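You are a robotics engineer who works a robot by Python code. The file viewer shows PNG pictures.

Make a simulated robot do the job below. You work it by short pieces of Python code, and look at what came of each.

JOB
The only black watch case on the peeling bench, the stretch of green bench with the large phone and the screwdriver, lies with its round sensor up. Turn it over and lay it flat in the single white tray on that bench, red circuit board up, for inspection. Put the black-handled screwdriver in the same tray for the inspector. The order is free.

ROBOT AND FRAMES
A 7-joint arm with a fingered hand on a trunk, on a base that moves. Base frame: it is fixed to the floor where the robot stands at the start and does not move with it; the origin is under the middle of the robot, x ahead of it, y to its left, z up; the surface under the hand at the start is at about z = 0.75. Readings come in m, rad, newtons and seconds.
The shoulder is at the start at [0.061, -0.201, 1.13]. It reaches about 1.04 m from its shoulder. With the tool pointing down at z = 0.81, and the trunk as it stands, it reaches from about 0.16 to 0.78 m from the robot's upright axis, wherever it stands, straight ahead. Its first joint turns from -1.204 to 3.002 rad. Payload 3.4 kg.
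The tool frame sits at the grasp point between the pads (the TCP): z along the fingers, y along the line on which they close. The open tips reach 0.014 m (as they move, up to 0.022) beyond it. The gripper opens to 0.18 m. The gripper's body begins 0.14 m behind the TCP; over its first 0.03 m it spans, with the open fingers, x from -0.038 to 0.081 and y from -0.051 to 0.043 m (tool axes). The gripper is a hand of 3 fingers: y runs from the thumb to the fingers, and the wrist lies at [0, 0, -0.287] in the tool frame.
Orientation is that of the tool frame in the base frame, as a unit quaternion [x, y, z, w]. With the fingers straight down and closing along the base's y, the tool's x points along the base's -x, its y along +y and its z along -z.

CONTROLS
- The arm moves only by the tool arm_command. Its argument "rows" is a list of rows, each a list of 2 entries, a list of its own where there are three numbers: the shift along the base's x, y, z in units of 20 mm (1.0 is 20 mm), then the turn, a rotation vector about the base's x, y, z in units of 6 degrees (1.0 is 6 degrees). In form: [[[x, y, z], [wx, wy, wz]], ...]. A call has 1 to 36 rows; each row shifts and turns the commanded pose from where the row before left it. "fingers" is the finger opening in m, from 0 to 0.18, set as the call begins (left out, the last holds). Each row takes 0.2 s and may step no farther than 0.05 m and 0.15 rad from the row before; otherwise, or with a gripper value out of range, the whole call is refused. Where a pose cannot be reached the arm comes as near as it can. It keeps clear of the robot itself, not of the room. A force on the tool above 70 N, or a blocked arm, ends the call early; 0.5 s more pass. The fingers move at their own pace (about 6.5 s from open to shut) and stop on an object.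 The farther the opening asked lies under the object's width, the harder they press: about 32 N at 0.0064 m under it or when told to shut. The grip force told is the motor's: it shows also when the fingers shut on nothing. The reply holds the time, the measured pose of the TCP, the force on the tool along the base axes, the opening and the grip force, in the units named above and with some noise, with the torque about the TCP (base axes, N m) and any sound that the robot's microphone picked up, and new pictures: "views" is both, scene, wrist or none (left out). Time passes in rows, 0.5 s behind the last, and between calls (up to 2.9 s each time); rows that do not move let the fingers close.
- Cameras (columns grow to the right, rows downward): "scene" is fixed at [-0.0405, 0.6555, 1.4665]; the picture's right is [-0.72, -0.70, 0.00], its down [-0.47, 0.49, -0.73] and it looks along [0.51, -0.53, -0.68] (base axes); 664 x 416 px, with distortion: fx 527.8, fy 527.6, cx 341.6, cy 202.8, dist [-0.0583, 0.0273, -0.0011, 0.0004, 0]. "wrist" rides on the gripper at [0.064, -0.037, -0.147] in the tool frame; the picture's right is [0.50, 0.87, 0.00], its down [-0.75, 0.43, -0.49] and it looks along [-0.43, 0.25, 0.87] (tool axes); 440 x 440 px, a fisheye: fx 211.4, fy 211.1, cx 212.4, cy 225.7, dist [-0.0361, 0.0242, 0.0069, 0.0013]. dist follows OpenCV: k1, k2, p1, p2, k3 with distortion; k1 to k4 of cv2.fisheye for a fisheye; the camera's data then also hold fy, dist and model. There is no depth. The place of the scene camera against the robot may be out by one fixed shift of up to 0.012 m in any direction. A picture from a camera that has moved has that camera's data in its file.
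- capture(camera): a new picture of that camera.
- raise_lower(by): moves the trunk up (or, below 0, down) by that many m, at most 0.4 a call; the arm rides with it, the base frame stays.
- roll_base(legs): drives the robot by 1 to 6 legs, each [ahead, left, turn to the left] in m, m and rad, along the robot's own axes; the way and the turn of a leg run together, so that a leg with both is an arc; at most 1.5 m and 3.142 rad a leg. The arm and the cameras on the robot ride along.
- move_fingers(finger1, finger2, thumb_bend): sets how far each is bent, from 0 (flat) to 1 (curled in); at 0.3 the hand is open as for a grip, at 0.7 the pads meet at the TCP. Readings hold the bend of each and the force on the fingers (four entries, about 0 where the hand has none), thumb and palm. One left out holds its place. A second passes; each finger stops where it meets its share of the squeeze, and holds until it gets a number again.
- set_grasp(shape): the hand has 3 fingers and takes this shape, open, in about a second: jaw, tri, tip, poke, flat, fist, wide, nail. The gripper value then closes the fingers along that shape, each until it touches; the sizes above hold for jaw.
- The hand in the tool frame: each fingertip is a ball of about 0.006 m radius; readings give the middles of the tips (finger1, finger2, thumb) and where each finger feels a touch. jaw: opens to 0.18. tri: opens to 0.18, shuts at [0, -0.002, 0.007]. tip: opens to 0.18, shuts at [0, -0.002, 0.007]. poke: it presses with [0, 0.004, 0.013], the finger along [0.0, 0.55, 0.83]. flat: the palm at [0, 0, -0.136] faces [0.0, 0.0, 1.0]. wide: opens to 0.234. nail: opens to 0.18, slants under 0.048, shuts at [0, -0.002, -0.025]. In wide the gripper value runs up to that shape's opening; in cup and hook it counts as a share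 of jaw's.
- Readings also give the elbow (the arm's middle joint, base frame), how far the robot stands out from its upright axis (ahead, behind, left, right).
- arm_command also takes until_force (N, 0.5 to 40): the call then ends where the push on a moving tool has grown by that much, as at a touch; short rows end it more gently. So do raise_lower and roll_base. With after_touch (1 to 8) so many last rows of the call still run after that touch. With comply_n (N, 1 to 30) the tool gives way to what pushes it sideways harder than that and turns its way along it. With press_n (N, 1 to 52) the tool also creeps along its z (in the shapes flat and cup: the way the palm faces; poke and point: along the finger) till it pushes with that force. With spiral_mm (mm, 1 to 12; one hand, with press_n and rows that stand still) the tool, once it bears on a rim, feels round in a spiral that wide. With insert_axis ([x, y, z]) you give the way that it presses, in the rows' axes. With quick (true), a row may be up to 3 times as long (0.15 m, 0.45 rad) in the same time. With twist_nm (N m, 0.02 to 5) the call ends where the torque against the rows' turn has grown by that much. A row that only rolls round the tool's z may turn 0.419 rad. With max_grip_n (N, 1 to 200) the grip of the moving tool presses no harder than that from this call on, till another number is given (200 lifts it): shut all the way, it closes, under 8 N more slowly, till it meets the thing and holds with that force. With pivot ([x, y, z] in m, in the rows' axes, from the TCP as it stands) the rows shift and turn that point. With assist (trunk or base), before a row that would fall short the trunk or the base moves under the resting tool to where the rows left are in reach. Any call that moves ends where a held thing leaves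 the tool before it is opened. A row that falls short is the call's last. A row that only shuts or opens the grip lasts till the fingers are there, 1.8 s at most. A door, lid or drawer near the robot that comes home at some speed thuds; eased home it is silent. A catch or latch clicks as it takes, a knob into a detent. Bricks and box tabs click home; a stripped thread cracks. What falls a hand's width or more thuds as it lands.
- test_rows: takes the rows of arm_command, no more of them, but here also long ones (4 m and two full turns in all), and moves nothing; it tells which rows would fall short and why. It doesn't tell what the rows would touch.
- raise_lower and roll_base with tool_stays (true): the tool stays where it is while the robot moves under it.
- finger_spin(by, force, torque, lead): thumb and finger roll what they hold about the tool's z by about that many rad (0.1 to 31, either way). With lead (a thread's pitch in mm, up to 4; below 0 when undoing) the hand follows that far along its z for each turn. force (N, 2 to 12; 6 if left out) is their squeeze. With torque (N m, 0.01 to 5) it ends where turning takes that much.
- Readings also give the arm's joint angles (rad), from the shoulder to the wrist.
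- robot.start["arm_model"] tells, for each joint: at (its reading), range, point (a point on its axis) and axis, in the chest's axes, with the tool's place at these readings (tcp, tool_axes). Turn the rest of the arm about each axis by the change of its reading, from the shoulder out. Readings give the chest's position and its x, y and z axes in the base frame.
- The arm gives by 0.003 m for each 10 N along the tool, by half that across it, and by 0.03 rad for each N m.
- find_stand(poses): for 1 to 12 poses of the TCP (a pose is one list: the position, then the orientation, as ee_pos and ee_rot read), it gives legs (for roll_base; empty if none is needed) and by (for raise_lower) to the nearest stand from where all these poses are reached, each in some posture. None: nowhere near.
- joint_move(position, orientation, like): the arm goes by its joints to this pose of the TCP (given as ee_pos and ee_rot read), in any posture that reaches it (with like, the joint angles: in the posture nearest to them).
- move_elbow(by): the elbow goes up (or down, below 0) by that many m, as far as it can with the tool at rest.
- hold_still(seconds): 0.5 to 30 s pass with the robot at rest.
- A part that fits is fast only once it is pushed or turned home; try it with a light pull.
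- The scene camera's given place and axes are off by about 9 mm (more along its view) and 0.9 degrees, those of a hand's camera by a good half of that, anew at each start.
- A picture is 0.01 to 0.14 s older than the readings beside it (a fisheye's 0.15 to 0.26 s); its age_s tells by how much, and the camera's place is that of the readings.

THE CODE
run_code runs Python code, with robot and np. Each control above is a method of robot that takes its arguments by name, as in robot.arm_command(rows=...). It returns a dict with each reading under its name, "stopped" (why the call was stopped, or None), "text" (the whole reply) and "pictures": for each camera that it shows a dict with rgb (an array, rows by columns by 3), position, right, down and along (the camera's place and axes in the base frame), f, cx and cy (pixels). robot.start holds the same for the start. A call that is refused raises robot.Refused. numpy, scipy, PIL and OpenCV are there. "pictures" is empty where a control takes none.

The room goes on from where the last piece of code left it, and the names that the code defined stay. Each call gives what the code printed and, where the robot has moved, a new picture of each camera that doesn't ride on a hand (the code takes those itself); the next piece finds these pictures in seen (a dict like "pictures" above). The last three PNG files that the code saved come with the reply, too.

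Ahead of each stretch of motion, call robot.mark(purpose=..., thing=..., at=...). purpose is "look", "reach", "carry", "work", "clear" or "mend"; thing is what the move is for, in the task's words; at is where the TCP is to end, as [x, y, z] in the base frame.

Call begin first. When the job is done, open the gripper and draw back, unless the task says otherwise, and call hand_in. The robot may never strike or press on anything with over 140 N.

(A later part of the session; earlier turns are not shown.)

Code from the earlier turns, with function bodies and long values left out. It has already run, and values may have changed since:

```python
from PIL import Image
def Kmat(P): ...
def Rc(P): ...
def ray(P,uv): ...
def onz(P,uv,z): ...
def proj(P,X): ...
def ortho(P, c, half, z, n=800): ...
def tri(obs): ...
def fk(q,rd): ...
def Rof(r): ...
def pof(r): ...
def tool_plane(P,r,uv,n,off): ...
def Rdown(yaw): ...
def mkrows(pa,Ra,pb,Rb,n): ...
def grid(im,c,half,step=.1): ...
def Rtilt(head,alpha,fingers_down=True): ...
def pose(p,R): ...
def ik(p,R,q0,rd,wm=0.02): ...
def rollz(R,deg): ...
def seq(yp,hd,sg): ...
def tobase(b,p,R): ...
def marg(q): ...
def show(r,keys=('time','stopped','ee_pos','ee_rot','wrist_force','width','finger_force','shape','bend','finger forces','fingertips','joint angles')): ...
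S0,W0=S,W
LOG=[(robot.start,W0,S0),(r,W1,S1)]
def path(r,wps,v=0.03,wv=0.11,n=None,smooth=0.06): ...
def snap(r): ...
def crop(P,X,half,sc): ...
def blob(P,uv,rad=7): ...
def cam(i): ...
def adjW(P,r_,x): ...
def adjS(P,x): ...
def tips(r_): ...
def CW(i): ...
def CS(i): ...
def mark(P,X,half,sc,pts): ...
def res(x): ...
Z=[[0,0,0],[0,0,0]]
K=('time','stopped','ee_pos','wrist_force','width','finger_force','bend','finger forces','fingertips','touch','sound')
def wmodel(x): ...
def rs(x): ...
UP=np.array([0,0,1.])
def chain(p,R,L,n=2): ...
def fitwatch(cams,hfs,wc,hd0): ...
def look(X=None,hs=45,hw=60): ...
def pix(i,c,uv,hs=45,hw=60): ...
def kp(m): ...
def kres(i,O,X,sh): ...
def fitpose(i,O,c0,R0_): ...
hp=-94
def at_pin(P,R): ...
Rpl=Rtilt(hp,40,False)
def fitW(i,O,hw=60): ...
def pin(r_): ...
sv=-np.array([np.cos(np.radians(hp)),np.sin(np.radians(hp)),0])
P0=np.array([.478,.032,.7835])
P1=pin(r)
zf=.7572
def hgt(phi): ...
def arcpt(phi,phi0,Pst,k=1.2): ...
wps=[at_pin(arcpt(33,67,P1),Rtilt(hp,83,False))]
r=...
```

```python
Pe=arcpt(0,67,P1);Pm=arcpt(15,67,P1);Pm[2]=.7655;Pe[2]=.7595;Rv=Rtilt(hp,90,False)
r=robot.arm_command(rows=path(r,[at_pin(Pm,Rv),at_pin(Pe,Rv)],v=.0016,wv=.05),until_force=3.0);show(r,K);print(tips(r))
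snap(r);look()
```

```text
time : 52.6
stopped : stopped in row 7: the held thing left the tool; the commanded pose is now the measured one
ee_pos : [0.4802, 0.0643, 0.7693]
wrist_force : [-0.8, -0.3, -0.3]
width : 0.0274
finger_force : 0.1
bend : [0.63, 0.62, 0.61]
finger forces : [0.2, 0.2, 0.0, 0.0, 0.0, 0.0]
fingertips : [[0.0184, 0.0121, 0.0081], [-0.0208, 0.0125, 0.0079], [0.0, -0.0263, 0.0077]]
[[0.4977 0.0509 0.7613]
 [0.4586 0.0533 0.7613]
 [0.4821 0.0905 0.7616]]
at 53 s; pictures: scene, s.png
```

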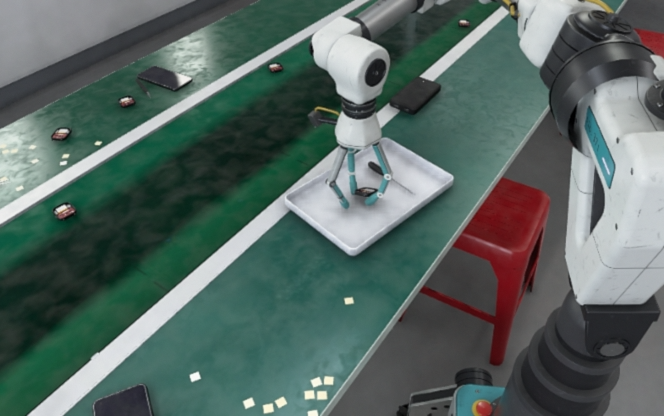

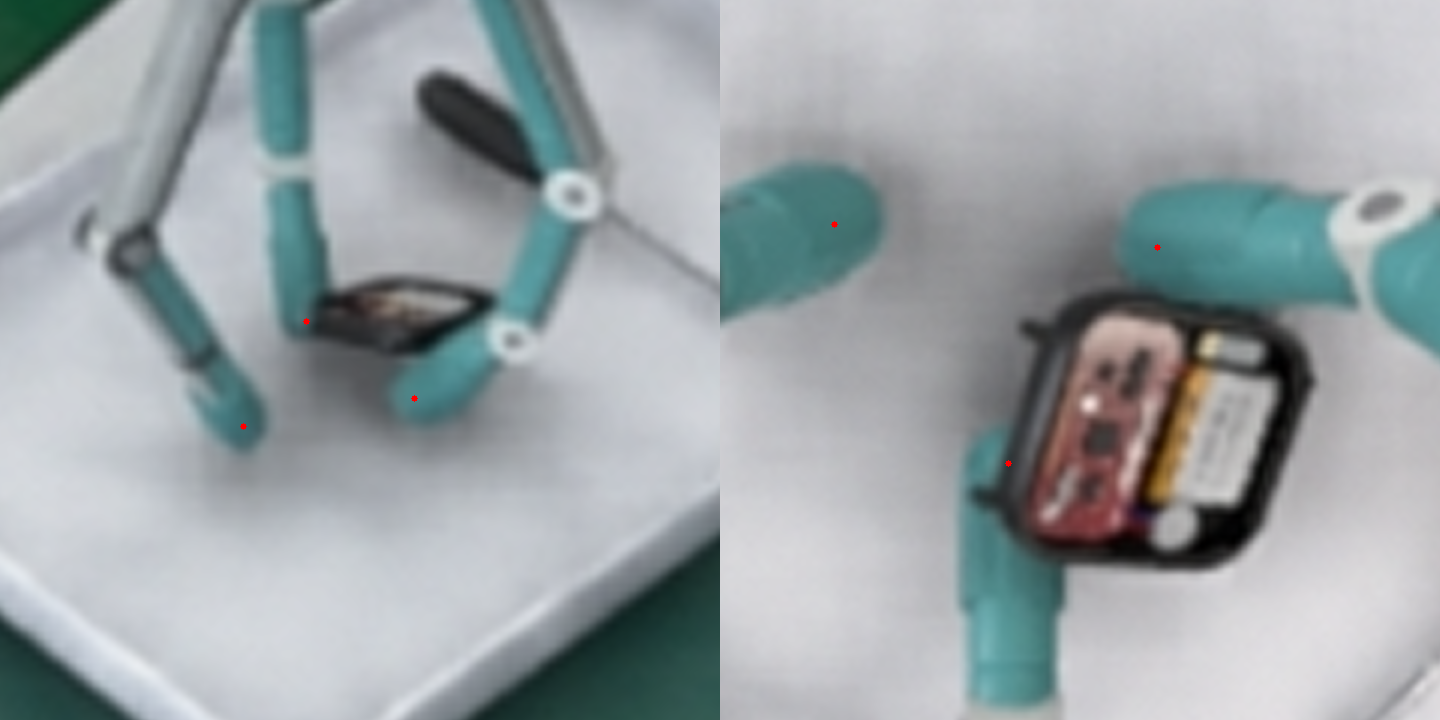

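```python
robot.mark(purpose='clear',thing='black watch case',at=pof(r).tolist())
r=robot.arm_command(rows=[Z]*4,fingers=0.085);show(r,K);print(tips(r))
snap(r);look(hs=60,hw=90)
```

```text
time : 54.3
stopped : None
ee_pos : [0.4801, 0.0643, 0.7692]
wrist_force : [-0.5, 0.2, 0.1]
width : 0.0845
finger_force : 0.1
bend : [0.51, 0.51, 0.51]
finger forces : [0.1, 0.1, 0.1, 0.1, 0.0, 0.0]
fingertips : [[0.0417, 0.0244, 0.0069], [-0.042, 0.0243, 0.0072], [0.0001, -0.0492, 0.0072]]
[[0.52   0.037  0.7625]
 [0.4365 0.043  0.7619]
 [0.4837 0.1134 0.7619]]
at 54 s; pictures: scene, s.png
```

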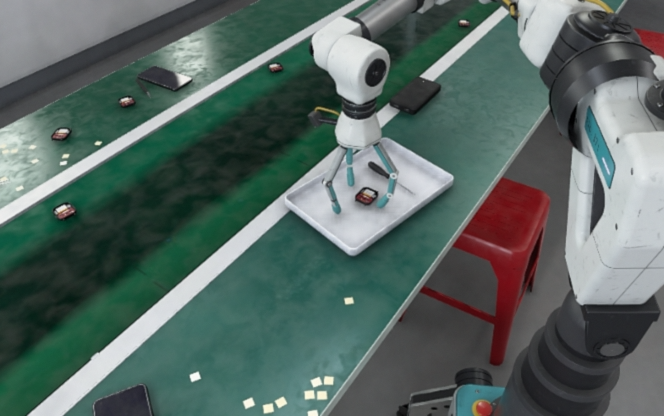

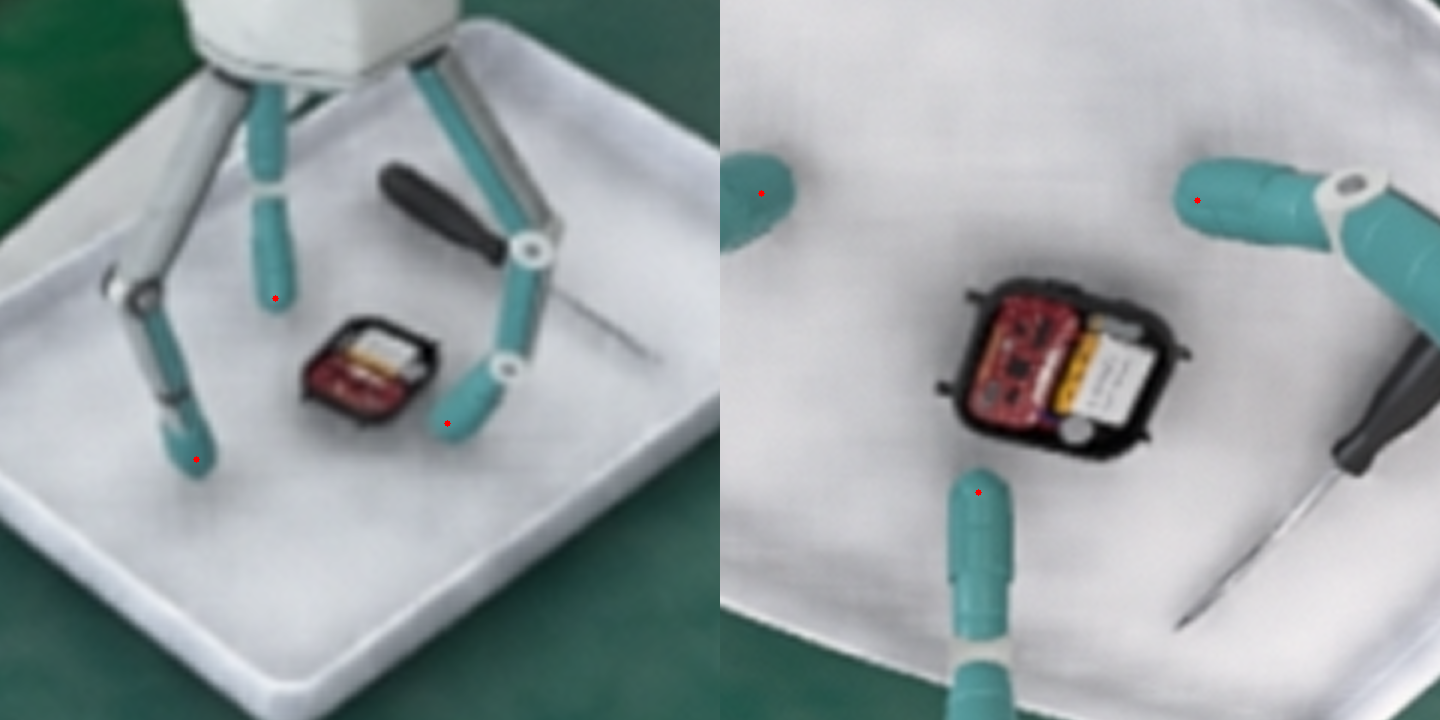

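```python
end=pof(r)+.17*UP
robot.mark(purpose='clear',thing='black watch case',at=end.tolist())
rows=path(r,[(end,Rv)],v=.025);t=robot.test_rows(rows=rows)['text'];print(t)
r=robot.arm_command(rows=rows,fingers=0.14);show(r,K)
snap(r)
Image.fromarray(np.vstack([S0['rgb'],LOG[-1][2]['rgb']])).resize((996,1248),Image.LANCZOS).save('s.png')
Image.fromarray(LOG[-1][1]['rgb']).resize((880,880),Image.LANCZOS).save('w.png')
```

```text
every row is in reach
fingertips at the last pose, as now bent (base frame): [[0.521, 0.038, 0.934], [0.438, 0.044, 0.934], [0.485, 0.113, 0.934]]
time : 56.6
stopped : None
ee_pos : [0.4801, 0.0644, 0.9399]
wrist_force : [0.3, 0.2, -0.2]
width : 0.1396
finger_force : 0.0
bend : [0.39, 0.39, 0.39]
finger forces : [0.1, 0.0, 0.1, 0.0, 0.0, 0.1]
fingertips : [[0.0659, 0.0374, 0.0069], [-0.0665, 0.0378, 0.0073], [0.0, -0.0749, 0.0075]]
at 57 s; pictures: scene, s.png, w.png
```

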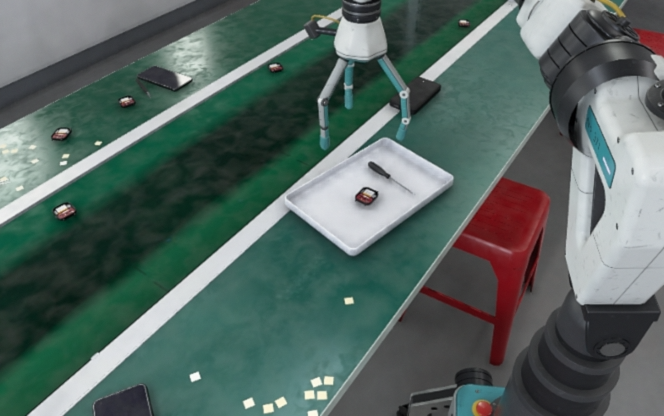

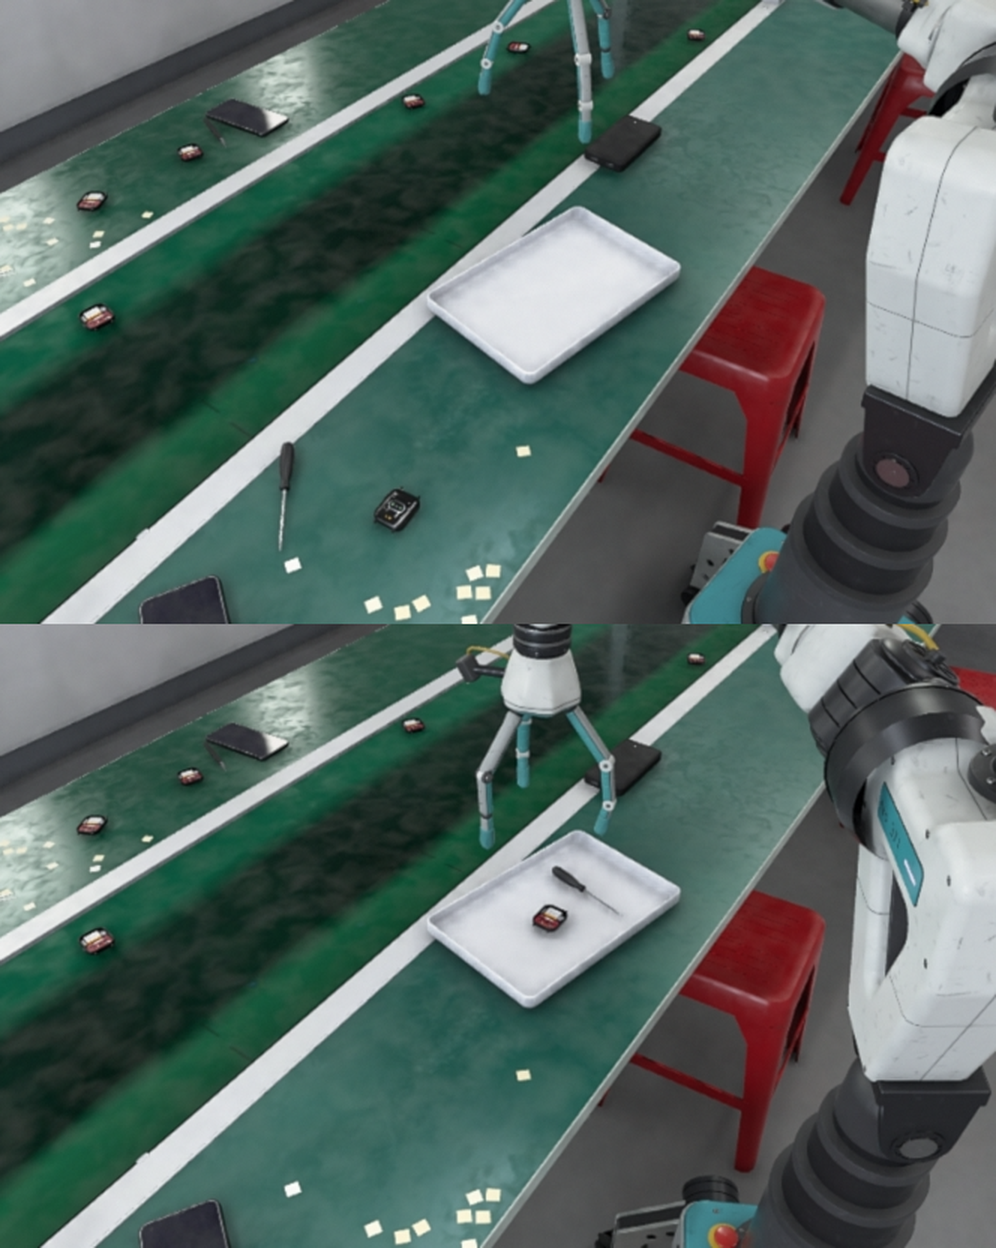

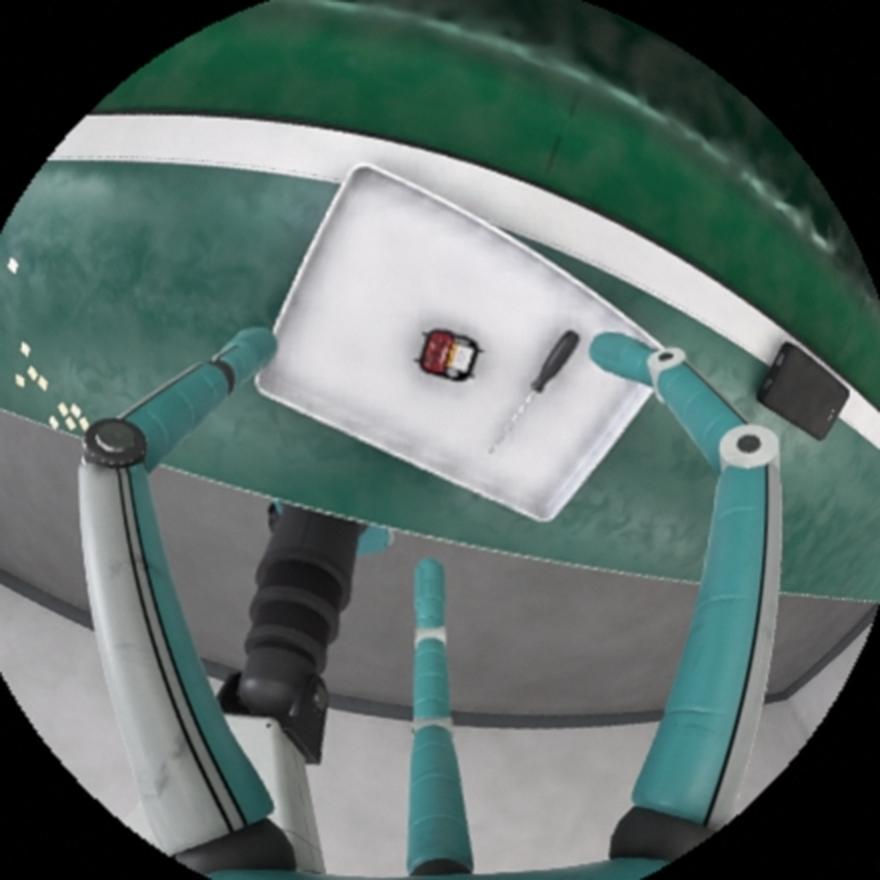

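Request:
hand_in()

```text
Handed in.
```

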